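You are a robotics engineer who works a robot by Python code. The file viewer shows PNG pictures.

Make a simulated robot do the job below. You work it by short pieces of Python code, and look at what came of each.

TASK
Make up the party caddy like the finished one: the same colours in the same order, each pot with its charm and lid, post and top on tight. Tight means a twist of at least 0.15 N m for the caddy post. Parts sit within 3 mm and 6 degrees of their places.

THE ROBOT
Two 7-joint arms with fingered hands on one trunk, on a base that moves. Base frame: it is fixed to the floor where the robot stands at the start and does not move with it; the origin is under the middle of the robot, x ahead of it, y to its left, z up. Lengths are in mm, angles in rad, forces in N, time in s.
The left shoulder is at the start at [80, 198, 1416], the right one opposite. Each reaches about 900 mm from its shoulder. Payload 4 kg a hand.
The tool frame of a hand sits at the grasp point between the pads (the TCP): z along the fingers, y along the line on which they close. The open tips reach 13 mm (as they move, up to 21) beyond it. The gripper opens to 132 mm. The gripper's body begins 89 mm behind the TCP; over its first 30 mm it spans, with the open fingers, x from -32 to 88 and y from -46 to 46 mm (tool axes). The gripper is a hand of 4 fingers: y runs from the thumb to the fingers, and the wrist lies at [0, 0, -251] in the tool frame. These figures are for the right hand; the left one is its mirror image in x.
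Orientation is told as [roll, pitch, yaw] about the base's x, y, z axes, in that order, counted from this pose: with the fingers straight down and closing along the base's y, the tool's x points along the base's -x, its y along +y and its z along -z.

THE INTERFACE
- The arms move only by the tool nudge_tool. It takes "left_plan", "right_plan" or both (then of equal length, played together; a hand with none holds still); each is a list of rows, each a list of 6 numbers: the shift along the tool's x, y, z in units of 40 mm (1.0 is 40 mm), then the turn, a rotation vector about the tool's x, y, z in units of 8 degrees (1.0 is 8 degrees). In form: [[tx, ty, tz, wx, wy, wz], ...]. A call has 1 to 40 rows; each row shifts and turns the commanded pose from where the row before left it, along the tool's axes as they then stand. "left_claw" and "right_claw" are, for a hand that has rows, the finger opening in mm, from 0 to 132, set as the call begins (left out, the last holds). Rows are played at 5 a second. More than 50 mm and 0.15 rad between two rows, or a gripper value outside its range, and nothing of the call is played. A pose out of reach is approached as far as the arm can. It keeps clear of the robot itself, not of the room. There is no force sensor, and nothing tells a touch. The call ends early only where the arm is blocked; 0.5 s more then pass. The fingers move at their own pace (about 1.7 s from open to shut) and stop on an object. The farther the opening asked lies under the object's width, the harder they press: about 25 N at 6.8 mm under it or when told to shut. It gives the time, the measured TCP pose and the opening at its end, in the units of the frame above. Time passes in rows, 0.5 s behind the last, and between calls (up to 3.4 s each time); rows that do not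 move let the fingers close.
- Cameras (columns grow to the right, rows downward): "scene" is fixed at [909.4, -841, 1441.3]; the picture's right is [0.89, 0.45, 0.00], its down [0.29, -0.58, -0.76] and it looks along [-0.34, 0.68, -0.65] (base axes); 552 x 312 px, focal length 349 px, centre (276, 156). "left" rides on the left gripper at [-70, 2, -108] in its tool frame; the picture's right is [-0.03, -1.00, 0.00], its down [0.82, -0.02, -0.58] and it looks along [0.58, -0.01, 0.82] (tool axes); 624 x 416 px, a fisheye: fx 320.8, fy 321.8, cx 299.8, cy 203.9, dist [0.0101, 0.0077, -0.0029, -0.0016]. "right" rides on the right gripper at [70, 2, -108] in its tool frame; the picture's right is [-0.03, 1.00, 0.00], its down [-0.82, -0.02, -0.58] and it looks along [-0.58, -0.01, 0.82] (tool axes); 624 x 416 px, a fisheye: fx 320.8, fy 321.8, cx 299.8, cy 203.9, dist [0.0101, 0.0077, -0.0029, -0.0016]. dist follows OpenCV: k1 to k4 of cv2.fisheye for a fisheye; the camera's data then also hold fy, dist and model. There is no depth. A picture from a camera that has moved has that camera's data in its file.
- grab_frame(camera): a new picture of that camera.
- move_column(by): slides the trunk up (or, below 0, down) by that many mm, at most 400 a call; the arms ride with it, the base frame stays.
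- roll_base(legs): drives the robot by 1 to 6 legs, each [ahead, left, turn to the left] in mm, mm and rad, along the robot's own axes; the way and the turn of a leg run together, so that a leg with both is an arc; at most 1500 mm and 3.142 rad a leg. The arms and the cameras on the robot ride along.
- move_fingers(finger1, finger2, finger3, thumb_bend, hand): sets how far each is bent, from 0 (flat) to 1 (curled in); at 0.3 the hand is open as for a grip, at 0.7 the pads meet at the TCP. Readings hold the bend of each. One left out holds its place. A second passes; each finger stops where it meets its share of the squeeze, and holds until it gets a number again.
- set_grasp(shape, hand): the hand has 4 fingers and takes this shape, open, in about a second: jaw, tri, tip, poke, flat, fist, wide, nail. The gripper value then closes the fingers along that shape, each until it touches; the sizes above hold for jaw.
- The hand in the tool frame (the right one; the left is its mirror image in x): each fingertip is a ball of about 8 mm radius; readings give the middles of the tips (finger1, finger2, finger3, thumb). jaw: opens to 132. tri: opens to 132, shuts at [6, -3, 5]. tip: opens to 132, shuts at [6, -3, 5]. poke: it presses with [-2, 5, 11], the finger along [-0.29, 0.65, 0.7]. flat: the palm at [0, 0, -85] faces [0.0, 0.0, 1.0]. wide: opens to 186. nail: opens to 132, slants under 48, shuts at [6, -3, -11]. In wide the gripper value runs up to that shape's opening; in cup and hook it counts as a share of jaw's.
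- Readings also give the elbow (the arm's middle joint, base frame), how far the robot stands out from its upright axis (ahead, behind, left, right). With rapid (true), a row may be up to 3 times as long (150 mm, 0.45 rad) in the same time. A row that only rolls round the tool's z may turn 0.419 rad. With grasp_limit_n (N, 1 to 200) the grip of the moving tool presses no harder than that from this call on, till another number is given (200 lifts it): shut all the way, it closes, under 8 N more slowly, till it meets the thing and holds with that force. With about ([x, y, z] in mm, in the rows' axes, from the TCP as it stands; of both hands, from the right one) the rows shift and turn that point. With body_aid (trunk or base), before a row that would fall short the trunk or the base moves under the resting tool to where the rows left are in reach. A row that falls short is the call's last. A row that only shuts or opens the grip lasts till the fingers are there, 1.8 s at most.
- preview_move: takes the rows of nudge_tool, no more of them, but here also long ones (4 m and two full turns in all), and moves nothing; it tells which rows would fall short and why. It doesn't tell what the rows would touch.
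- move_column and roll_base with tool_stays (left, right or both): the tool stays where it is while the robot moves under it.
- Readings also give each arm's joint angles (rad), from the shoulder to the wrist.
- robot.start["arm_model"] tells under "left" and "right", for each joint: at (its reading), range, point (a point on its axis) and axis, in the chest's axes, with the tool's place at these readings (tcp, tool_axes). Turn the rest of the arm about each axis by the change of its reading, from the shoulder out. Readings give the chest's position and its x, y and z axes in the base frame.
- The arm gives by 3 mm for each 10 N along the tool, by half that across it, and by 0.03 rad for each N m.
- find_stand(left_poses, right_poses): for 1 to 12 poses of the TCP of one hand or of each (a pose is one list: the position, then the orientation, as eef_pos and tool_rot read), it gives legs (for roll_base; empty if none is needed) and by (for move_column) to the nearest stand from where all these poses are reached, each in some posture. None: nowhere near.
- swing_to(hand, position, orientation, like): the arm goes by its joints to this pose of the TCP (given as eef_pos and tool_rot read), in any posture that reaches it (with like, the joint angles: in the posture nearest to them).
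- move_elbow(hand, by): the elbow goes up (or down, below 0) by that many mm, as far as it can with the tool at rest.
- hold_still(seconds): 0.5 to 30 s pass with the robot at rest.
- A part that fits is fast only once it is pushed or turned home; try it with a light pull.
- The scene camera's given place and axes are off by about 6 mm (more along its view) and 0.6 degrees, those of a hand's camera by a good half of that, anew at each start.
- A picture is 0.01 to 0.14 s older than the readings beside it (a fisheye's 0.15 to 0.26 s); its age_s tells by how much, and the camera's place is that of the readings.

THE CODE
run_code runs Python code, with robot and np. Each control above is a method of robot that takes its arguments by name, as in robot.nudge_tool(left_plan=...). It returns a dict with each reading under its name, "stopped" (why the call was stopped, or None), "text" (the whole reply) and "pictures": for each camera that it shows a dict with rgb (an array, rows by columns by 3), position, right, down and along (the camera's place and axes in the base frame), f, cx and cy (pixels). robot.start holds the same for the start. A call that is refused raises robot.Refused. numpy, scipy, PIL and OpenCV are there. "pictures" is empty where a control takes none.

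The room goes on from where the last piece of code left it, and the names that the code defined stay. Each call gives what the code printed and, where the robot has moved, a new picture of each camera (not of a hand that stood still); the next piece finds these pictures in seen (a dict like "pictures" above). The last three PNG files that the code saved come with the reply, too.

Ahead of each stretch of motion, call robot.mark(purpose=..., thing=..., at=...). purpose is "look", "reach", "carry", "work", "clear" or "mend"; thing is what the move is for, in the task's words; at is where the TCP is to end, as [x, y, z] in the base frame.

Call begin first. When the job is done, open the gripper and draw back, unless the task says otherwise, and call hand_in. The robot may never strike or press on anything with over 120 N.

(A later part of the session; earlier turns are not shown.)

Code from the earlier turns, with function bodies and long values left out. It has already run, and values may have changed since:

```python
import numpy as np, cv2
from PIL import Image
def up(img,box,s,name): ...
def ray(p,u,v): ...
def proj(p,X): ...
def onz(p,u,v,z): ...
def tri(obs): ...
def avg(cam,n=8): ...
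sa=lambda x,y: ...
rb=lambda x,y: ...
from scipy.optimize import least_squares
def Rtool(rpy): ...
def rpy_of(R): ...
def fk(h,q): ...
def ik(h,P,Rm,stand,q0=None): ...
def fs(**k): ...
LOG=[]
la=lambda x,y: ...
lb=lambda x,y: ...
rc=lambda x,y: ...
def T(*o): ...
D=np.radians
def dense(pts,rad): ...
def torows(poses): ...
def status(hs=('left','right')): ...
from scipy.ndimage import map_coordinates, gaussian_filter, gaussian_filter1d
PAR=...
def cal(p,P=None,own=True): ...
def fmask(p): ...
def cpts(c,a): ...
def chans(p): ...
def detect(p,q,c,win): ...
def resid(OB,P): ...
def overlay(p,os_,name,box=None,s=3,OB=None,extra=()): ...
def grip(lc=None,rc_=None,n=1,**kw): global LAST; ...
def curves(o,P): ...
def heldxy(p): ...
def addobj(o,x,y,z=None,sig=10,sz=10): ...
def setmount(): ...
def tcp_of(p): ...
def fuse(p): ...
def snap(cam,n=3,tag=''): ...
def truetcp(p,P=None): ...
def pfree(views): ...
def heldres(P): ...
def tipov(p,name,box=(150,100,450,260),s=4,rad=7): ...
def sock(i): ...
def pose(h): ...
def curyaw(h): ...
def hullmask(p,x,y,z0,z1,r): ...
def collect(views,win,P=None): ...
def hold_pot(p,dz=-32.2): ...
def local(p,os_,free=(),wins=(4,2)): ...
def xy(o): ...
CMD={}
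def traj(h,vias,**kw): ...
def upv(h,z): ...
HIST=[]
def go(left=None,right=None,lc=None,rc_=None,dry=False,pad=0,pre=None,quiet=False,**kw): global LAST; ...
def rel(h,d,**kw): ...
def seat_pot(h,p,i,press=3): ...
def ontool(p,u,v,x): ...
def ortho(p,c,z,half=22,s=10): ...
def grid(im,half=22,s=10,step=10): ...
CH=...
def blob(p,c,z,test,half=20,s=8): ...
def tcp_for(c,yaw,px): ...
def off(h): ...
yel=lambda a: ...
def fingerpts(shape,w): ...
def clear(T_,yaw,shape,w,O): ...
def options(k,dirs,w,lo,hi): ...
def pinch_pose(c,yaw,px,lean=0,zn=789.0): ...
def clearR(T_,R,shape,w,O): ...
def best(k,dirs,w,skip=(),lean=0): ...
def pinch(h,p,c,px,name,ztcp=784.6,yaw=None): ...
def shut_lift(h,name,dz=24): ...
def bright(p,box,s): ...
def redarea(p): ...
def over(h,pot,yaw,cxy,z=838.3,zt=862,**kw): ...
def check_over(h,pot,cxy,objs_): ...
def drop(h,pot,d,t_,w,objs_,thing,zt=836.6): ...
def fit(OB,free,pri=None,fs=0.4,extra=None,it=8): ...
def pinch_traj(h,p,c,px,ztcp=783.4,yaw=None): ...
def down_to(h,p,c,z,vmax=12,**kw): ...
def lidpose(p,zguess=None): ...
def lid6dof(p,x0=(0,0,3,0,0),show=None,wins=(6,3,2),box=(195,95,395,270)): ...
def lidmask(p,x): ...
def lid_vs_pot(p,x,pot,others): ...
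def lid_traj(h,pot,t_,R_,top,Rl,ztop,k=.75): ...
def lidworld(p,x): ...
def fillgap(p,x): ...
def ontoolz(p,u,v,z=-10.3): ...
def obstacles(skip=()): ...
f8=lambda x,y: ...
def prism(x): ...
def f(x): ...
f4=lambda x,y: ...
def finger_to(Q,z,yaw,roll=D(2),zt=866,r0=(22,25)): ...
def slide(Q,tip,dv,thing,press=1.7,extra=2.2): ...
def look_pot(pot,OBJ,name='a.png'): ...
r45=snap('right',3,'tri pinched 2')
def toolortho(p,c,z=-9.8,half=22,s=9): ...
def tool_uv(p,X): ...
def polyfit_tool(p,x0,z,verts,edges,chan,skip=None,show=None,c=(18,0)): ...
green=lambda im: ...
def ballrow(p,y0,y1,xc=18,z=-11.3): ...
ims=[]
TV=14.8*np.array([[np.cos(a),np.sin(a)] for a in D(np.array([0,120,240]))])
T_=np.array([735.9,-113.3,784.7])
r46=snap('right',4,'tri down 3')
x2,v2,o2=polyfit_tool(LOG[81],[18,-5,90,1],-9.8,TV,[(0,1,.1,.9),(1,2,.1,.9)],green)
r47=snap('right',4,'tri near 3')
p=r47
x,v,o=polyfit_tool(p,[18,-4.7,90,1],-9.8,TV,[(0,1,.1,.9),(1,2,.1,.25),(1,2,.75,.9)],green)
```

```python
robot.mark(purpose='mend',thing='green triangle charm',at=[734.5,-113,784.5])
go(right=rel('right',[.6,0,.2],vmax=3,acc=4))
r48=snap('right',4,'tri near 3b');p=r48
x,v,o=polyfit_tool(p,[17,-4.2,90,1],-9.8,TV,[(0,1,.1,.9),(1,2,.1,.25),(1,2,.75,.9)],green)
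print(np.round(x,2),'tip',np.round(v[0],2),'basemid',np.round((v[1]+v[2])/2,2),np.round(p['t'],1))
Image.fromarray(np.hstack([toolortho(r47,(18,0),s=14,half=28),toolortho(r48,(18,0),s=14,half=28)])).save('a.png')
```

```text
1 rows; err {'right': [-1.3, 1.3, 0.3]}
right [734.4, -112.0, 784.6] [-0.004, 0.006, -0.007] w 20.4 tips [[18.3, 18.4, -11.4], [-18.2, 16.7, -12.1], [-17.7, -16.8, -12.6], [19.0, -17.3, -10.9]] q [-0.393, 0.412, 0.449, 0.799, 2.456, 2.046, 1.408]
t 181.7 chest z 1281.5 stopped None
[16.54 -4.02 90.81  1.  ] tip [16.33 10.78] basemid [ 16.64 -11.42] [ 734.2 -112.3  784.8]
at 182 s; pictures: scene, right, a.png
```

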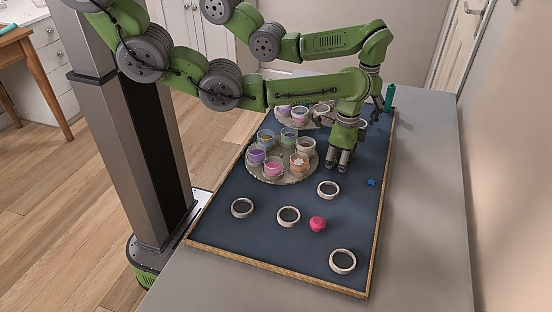

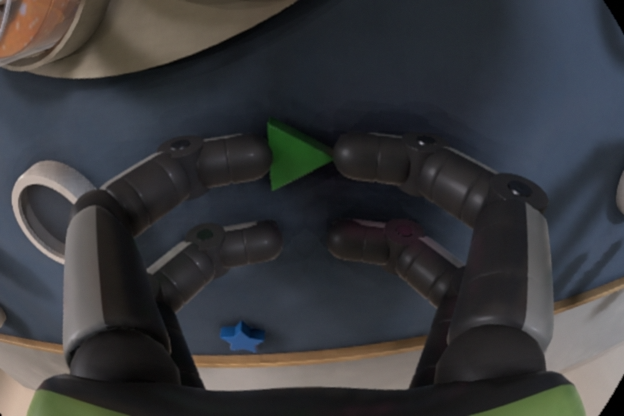

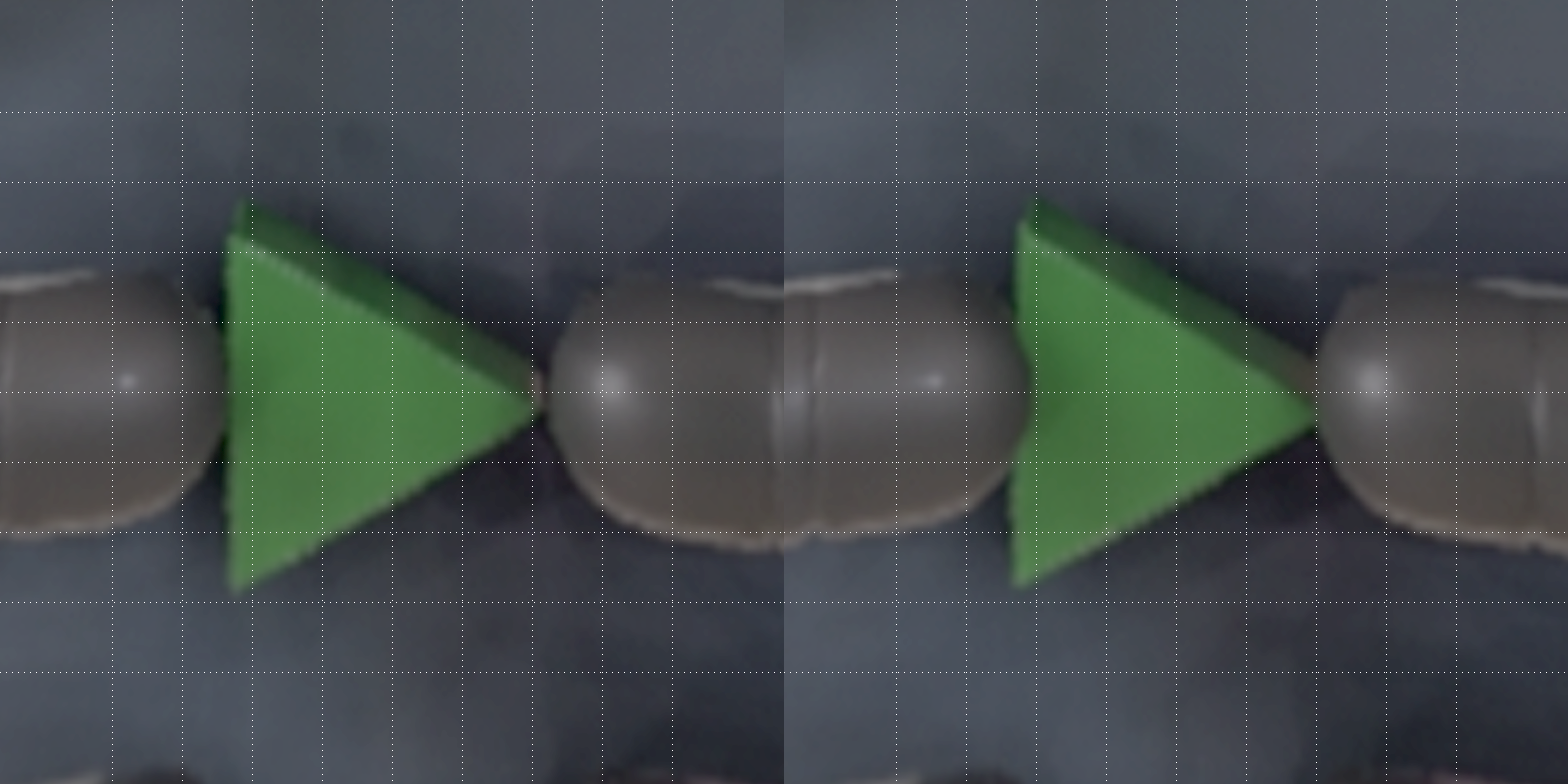

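```python
robot.mark(purpose='carry',thing='green triangle charm',at=[735,-113,808])
go(right=rel('right',[0,0,22],vmax=6,acc=3),rc_=16,pre={'right':2},grasp_limit_n=2.5)
r49=snap('right',3,'tri lifted 3');p=r49
x,v,o=polyfit_tool(p,[17,-4.2,90,1],-9.8,TV,[(0,1,.15,.9),(1,2,.1,.25),(1,2,.75,.9)],green)
print(np.round(x,2),'tip',np.round(v[0],2),'basemid',np.round((v[1]+v[2])/2,2),np.round(p['t'],1))
Image.fromarray(np.hstack([toolortho(r48,(18,0),s=14,half=28),toolortho(r49,(18,0),s=14,half=28)])).save('a.png')
print(np.round(truetcp(LOG[84])[0],1),[ (np.round(h[1][0],1),np.round(h[2],1)) for h in HIST if h[0]=='right' and abs(h[1][0][0]-533)<5 and abs(h[1][0][1]+197)<6])
```

```text
7 rows; err {'right': [-0.6, 1.6, 0.4]}
right [735.1, -111.7, 806.7] [-0.002, 0.005, -0.007] w 18.9 tips [[18.3, 18.4, -11.4], [-17.8, 15.8, -11.9], [-17.4, -16.0, -11.9], [19.2, -17.1, -10.9]] q [-0.394, 0.393, 0.506, 0.817, 2.407, 2.128, 1.361]
t 183.4 chest z 1281.5 stopped None
[16.78 -3.44 92.7   1.  ] tip [16.09 11.34] basemid [ 17.13 -10.83] [ 735.2 -112.3  807.4]
[ 531.  -196.5  839.3] [(array([ 533. , -196.2,  838. ]), array([ 531.7, -196.8,  839. ]))]
at 183 s; pictures: scene, right, a.png
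```

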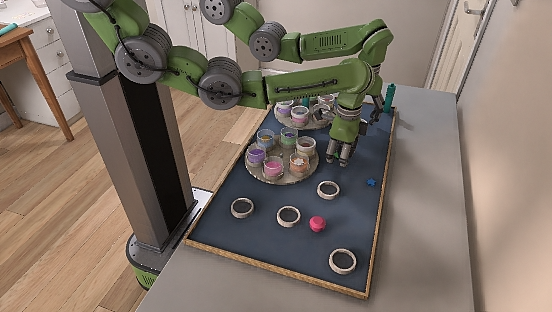

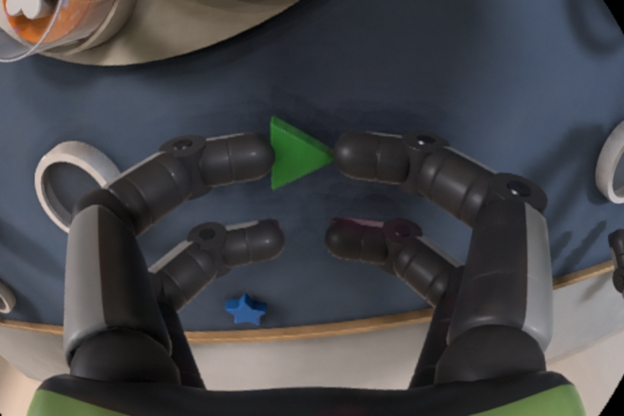

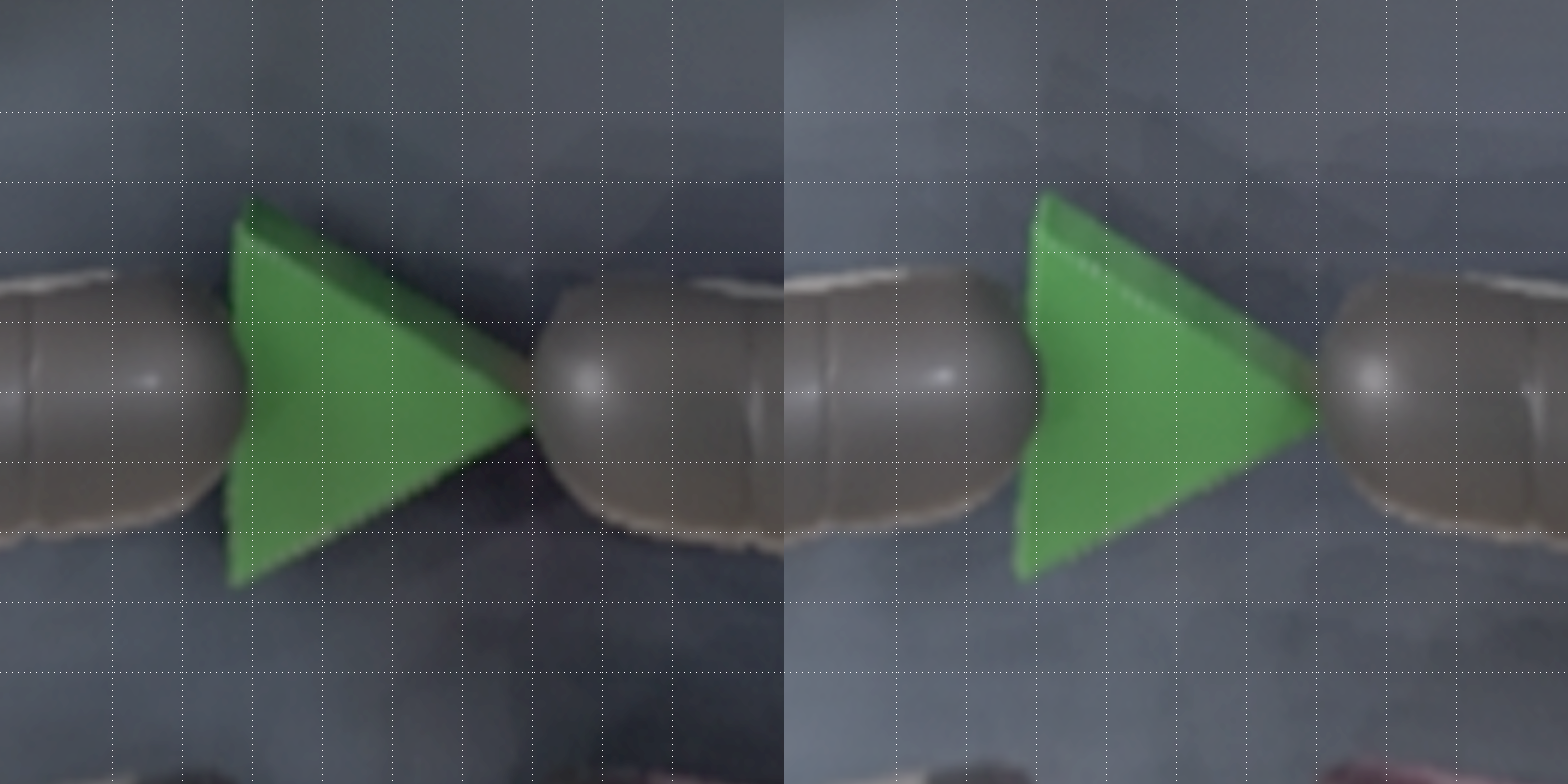

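```python
cxy=np.array([17.3,-3.4]);yw=D(40.3)
t=xy('P_purple')-(Rtool([0,0,yw])@[*cxy,0])[:2]+[2.0,.3]
robot.mark(purpose='carry',thing='green triangle charm',at=[*t,833.5])
go(right=traj('right',[upv('right',854),[646,-130,854],[*t,854],[*t,833.5]],yaw=yw,rad=[(18,25),40,(28,14)],rot=(20,-30),vmax=32,acc=8))
OBJ=['cad','P_blue','P_purple','P_pink','P_green','P_orange','lid1']
r50,d,t_=check_over('right','purple',cxy,OBJ);p=r50
Image.fromarray(np.hstack([toolortho(r49,(18,0),s=14,half=28),toolortho(r50,(18,0),s=14,half=28)])).save('b.png')
x,v,o=polyfit_tool(p,[16.8,-3.4,92.7,1],-9.8,TV,[(0,1,.15,.9),(1,2,.1,.25),(1,2,.75,.9)],green);print(np.round(x,2))
```

```text
12 rows; err {'right': [-0.8, -1.3, 1.2]}
right [534.1, -199.3, 834.7] [-0.004, 0.004, 0.709] w 15.7 tips [[18.5, 15.8, -11.6], [-17.5, 15.9, -11.4], [-18.1, -16.0, -10.9], [18.4, -15.6, -11.1]] q [-0.473, -0.646, 1.136, 1.426, 2.171, 2.477, 0.49]
t 186.3 chest z 1281.9 stopped None
tcp [ 533.4 -198.7  835. ] needs [-0.5  0.5]
[19.25 -3.78 97.89  1.  ]
at 186 s; pictures: scene, right, a.png, b.png
```

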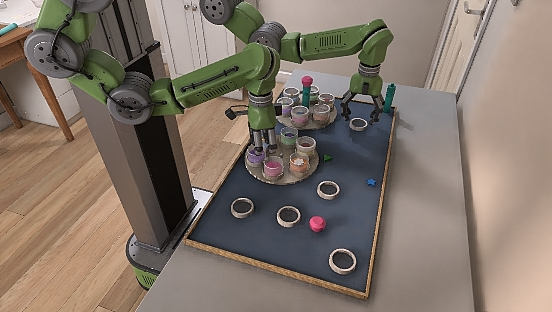

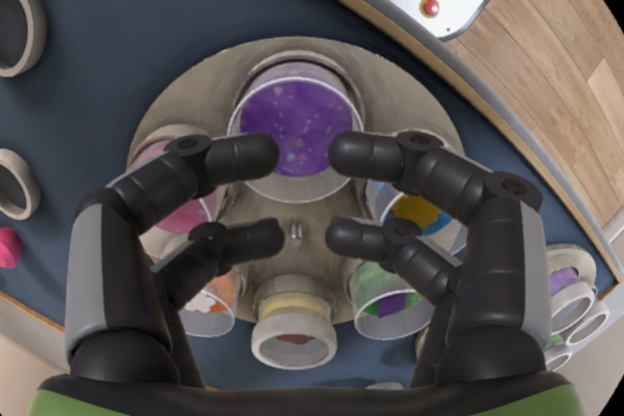

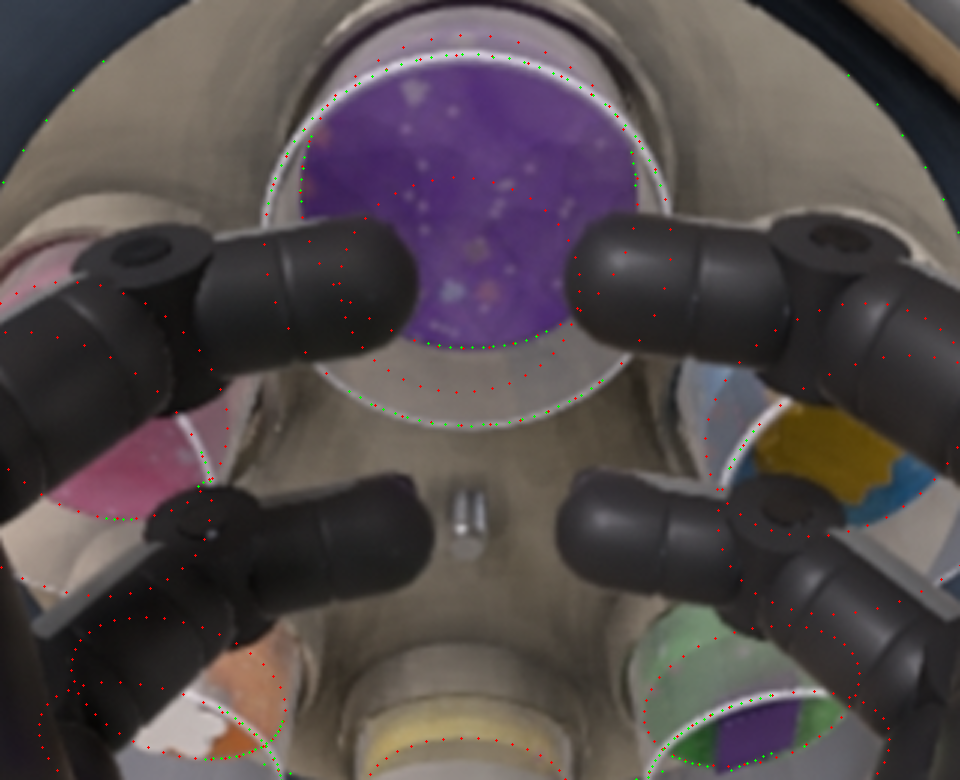

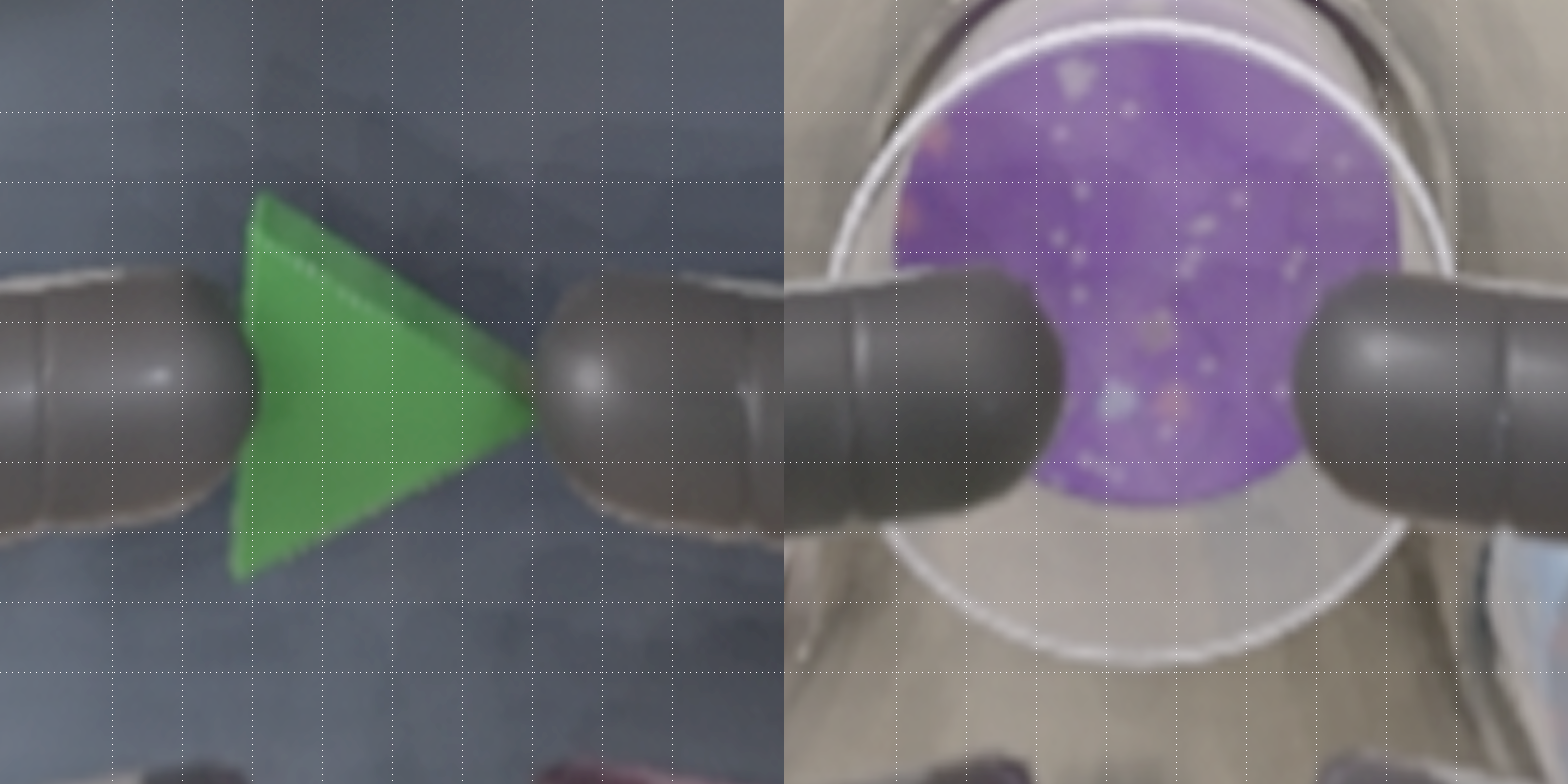

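```python
s9=snap('scene',6,'tri fell 2');l42=snap('left',4,'lid6 hover c')
a=cv2.resize(s9['rgb'][135:185,295:355],None,fx=12,fy=12,interpolation=cv2.INTER_CUBIC)
Image.fromarray(a).save('a.png')
print(np.round(onz(cal(s9),327,157,793),1))
c=onz(cal(s9),327,157,793)
print(proj(cal(l42),c),proj(cal(r50),c))
Image.fromarray(bright(l42,(0,0,624,416),2)).save('b.png')
Image.fromarray(np.hstack([grid(ortho(q,c,795.6,40,6),40,6) for q in(s9,l42,r50)])).save('c.png')
```

```text
[ 694.5 -108.2  793. ]
[[216.03928804 348.44167649]] [[265.49263646 337.96841298]]
at 186 s; pictures: a.png, b.png, c.png
```

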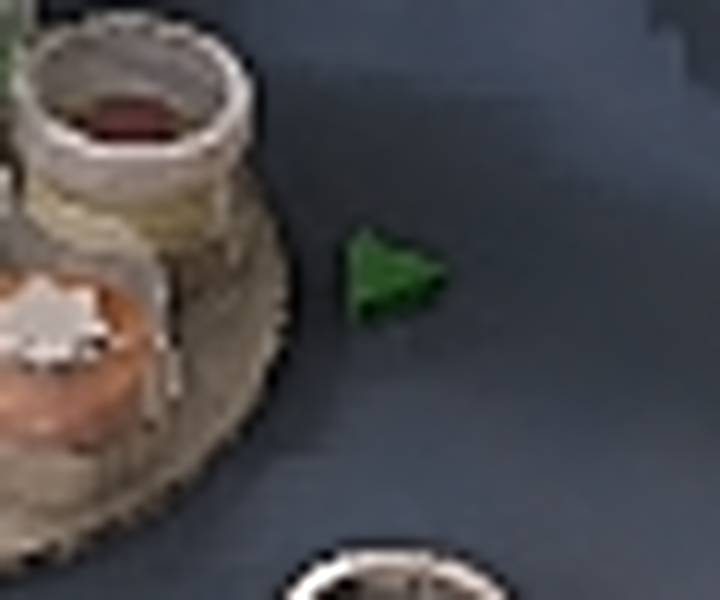

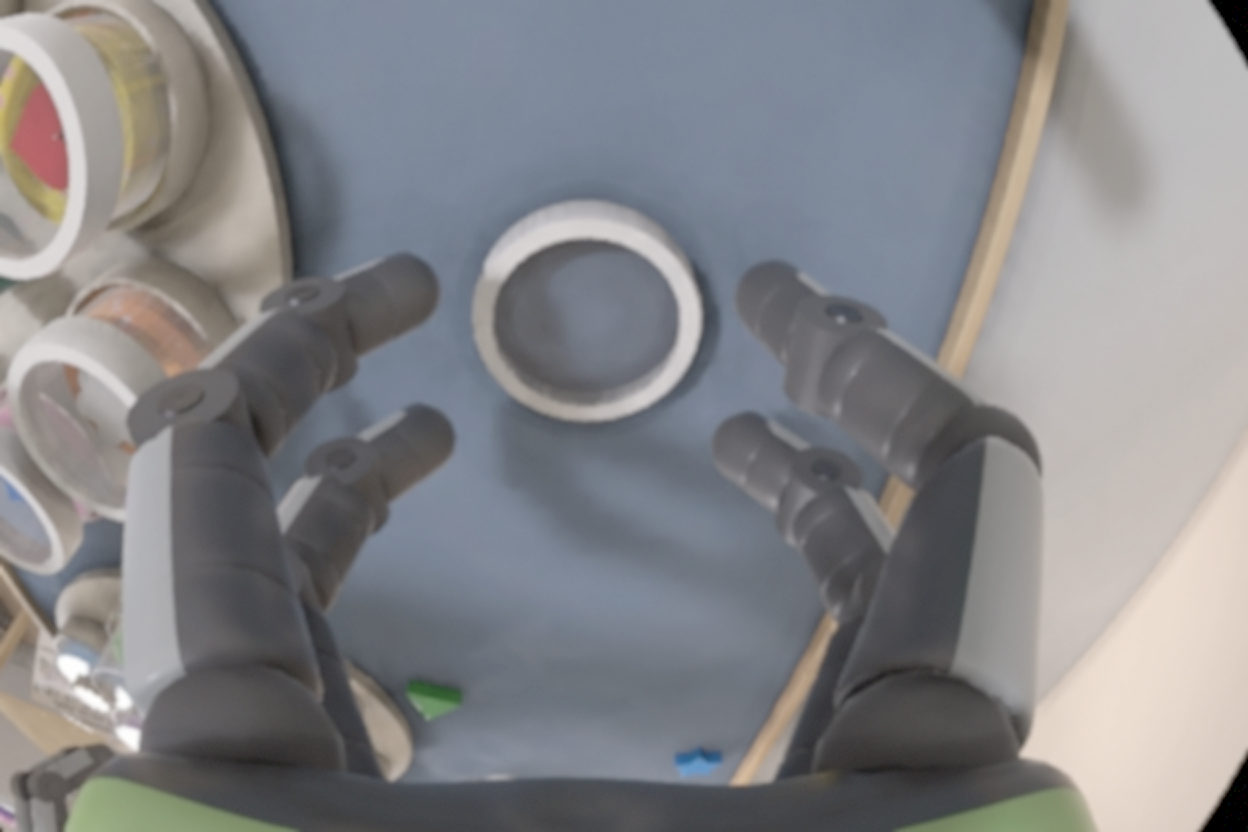

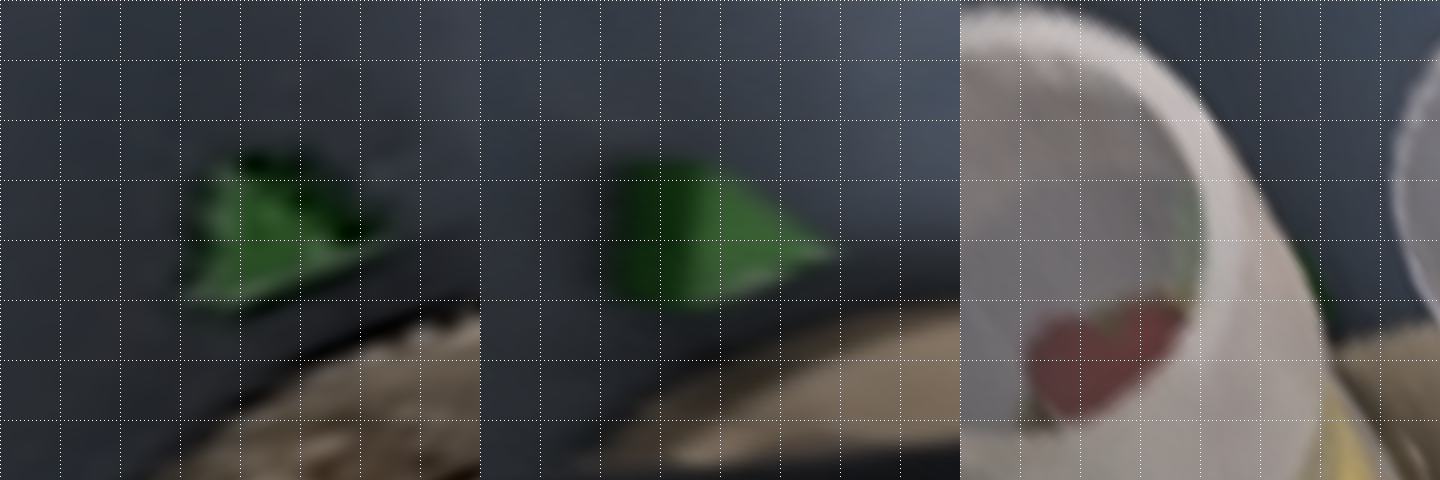

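```python
r51=snap('right',12,'nails')
def sharp(p,box,s,g=.45):
    x0,y0,x1,y1=box;a=p['rgb'][y0:y1,x0:x1].astype(np.float32)
    a=cv2.resize(a,None,fx=s,fy=s,interpolation=cv2.INTER_LANCZOS4);a=a+.8*(a-cv2.GaussianBlur(a,(0,0),s*1.0))
    return (255*(np.clip(a,0,255)/255)**g).astype(np.uint8)
Image.fromarray(np.vstack([sharp(r51,(235,208,375,262),11),sharp(r51,(235,122,375,182),11)])).save('a.png')
Image.fromarray(np.vstack([sharp(LOG[84],(235,208,375,262),11),sharp(LOG[60],(235,195,375,255),11)])).save('b.png')
print({k:round(v,2) for k,v in PAR.items() if '.' not in k})
print(r51['r']['right_fingertips'])
```

```text
{'zt': 787.44, 'lidRo': 27.34, 'lidRi': 22.45, 'lidRi2': 24.0, 'lidH': 11.62, 'plR': 104.86, 'plH': 8.65, 'sR': 70.07, 'sphi': 97.86, 'sr': 28.59, 'sz': 809.59, 'potR': 24.65, 'potH': 40.27, 'fillR': 23.18, 'fillH': 22.38, 'potRb': 24.5, 'rphi': 97.83, 'rz': 838.36}
[[18.5, 15.8, -11.6], [-17.5, 15.9, -11.4], [-18.1, -16.0, -10.9], [18.4, -15.6, -11.1]]
at 186 s; pictures: a.png, b.png
```

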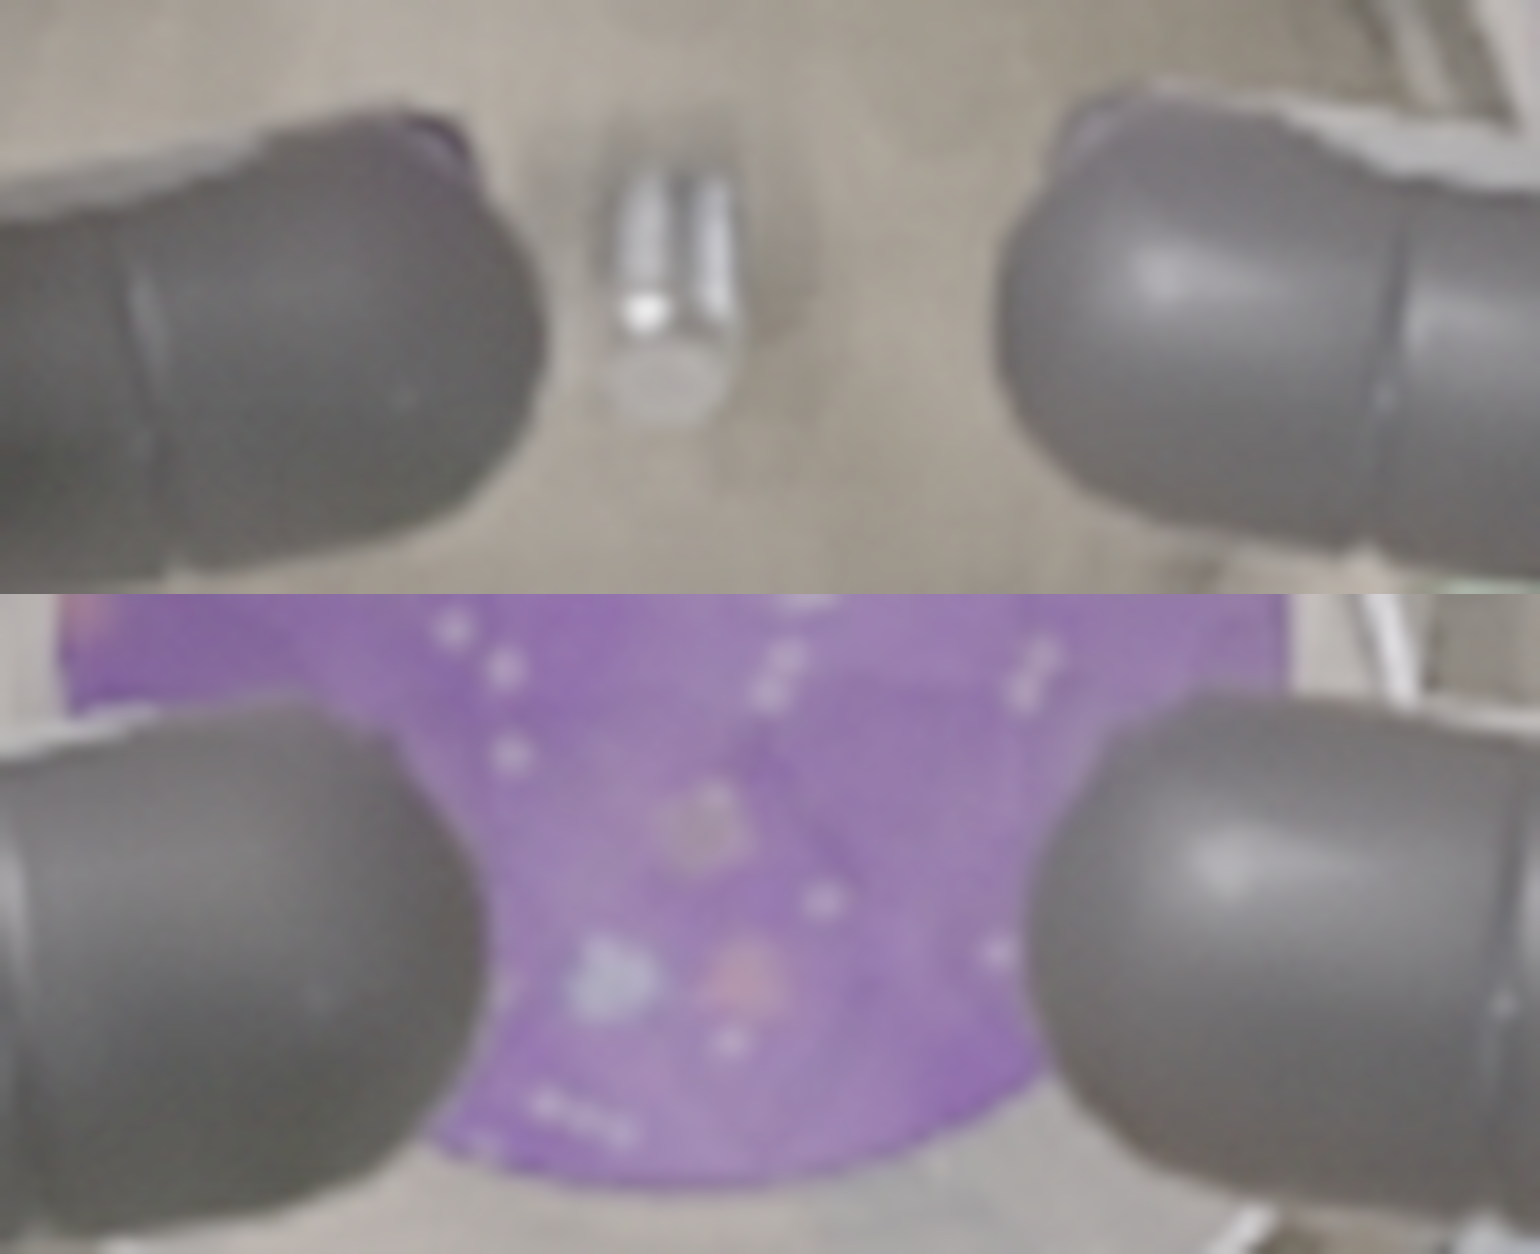

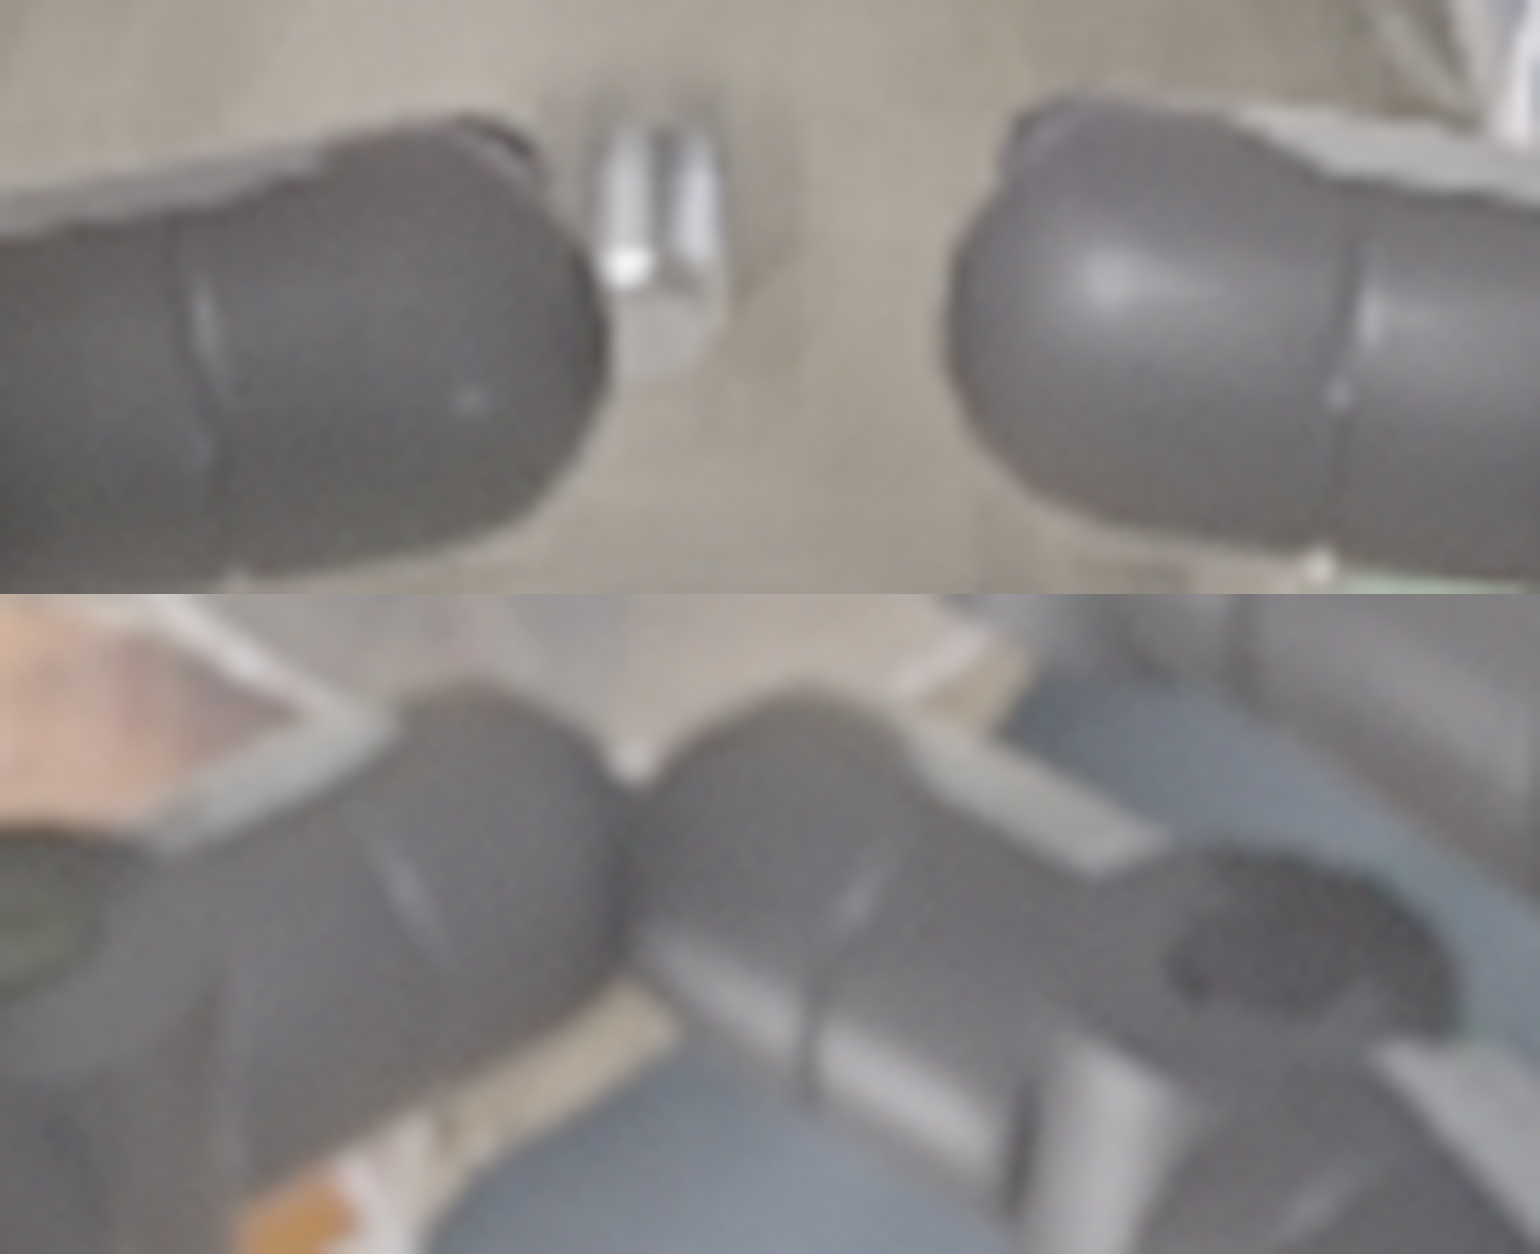

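```python
CH['tri']=np.array([694.7,-112.8]);yw=D(53);c=CH['tri']+3.7*np.array([np.cos(D(143)),np.sin(D(143))])
T_=np.r_[tcp_for(c,yw,17.5)+[1.2,-.8],801]
O=obstacles();print(list(O));print([clearR([*T_[:2],z],Rtool([0,0,yw]),'nail',w,{k:v for k,v in O.items() if k!='tri'}) for z,w in((785,29),(785,12),(801,29))])
robot.mark(purpose='mend',thing='green triangle charm',at=[float(x) for x in T_])
go(right=traj('right',[upv('right',858),[T_[0],T_[1],858],T_],yaw=yw,rad=[(12,25),(22,28)],rot=(15,-30),vmax=38,acc=10),rc_=29,grasp_limit_n=5)
r52=snap('right',4,'tri hover 4');p=r52;OB=local(p,['cad','P_yellow','P_orange','lid3','ref']);t_,R_=truetcp(p);print(np.round(t_,1))
z=t_[2]-795.6
x,v,o=polyfit_tool(p,[17.5,-3.7,90,1],z,TV,[(0,1,.1,.9),(1,2,.1,.9)],green);print(np.round(x,2),np.round(v,1))
Image.fromarray(o).save('a.png')
```

```text
['lid1', 'lid2', 'lid3', 'lid5', 'lid6', 'green', 'sgreen', 'blue', 'sblue', 'purple', 'spurple', 'pink', 'spink', 'orange', 'sorange', 'yellow', 'syellow', 'plate', 'refplate', 'refpots', 'reftop', 'knob', 'post', 'tri', 'star']
[(3.3, 'plate'), (4.5, 'plate'), (9.6, 'syellow')]
11 rows; err {'right': [-1.7, 1.0, -1.2]}
right [701.8, -96.4, 799.8] [-0.004, -0.002, 0.93] w 28.3 tips [[18.2, 23.2, -11.2], [-17.3, 22.6, -10.6], [-18.6, -22.7, -10.7], [19.1, -22.7, -11.2]] q [-0.454, 0.255, 0.654, 0.808, 2.41, 2.122, 0.487]
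t 188.9 chest z 1281.8 stopped None
[701.8 -97.  800.4]
[17.01 -3.26 89.58  1.  ] [[ 17.1  11.5]
 [  4.1 -10.6]
 [ 29.8 -10.8]]
at 189 s; pictures: scene, right, a.png
```

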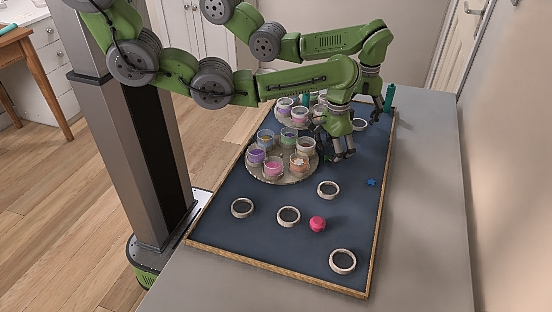

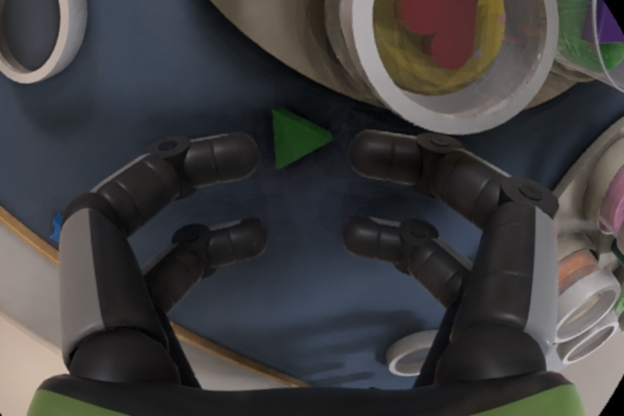

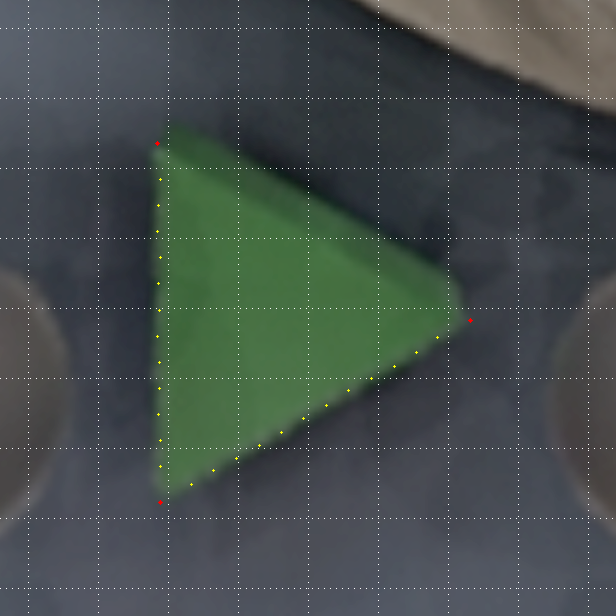

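```python
d=R_@[-.3,.7,0];T_=np.r_[CMD['right'][0][:2]+d[:2],785.0]
robot.mark(purpose='mend',thing='green triangle charm',at=[float(x) for x in T_])
go(right=traj('right',[[T_[0],T_[1],796],T_],rad=3,vmax=7,acc=4,vend=(4,3)))
r53=snap('right',4,'tri down 4');p=r53;OB=local(p,['cad','P_yellow','P_orange','lid3','ref']);t_,R_=truetcp(p);print(np.round(t_,1))
x,v,o=polyfit_tool(p,[17.5,-3.7,90,1],t_[2]-795.6,TV,[(0,1,.1,.9),(1,2,.1,.9)],green);print(np.round(x,2),np.round(v,1))
Image.fromarray(np.hstack([toolortho(r46,(18,0),s=14,half=28),toolortho(r53,(18,0),s=14,half=28)])).save('a.png')
```

```text
4 rows; err {'right': [-2.3, -0.2, 0.7]}
right [700.8, -96.9, 785.7] [-0.004, -0.002, 0.93] w 28.5 tips [[18.2, 23.2, -11.2], [-17.3, 22.6, -10.6], [-18.6, -22.7, -10.7], [19.1, -22.7, -11.2]] q [-0.456, 0.265, 0.611, 0.805, 2.442, 2.066, 0.52]
t 190.0 chest z 1281.8 stopped None
[700.3 -96.6 787.1]
[16.31 -3.55 89.33  1.  ] [[ 16.5  11.2]
 [  3.4 -10.8]
 [ 29.  -11.1]]
at 190 s; pictures: scene, right, a.png
```

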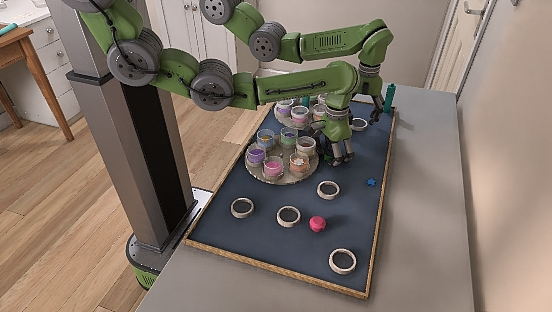

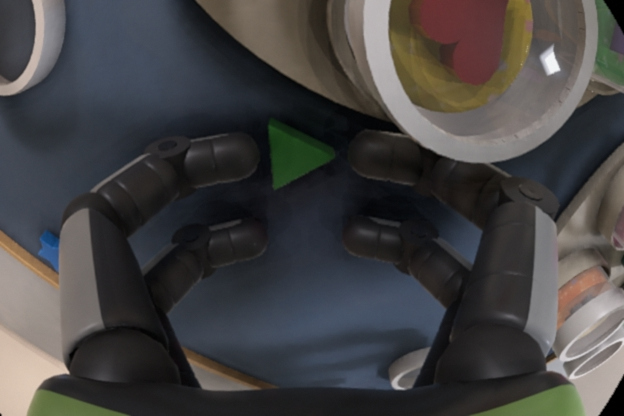

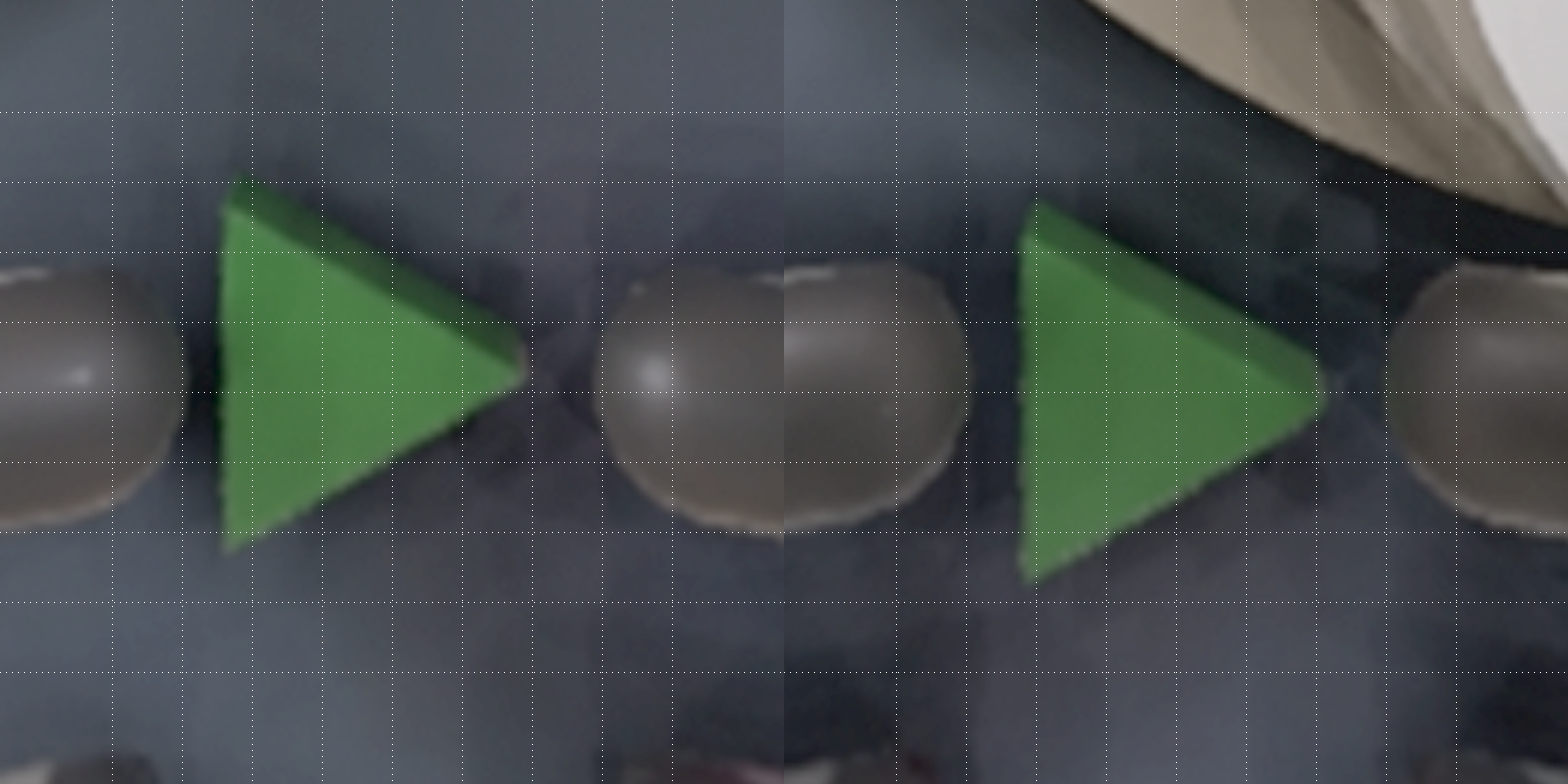

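```python
robot.mark(purpose='mend',thing='green triangle charm',at=[float(x) for x in CMD['right'][0]])
grip(rc_=12,n=5,grasp_limit_n=2.5)
r54=snap('right',3,'tri pinched 4');p=r54
x,v,o=polyfit_tool(p,[17,-3.7,90,1],-9.8,TV,[(0,1,.15,.9),(1,2,.1,.25),(1,2,.75,.9)],green);print(np.round(x,2),np.round(v,1))
Image.fromarray(np.hstack([toolortho(r53,(18,0),s=14,half=28),toolortho(r54,(18,0),s=14,half=28)])).save('a.png')
```

```text
right [700.8, -96.9, 785.5] [-0.004, -0.002, 0.93] w 11.8 tips [[18.2, 12.3, -11.1], [-17.6, 12.4, -11.0], [-18.3, -13.1, -11.1], [19.3, -14.0, -11.8]] q [-0.456, 0.265, 0.609, 0.806, 2.442, 2.066, 0.52]
t 191.4 chest z 1281.8 stopped None
[20.11 -2.03 88.35  1.  ] [[20.5 12.8]
 [ 7.1 -9.1]
 [32.7 -9.8]]
at 191 s; pictures: scene, right, a.png
```

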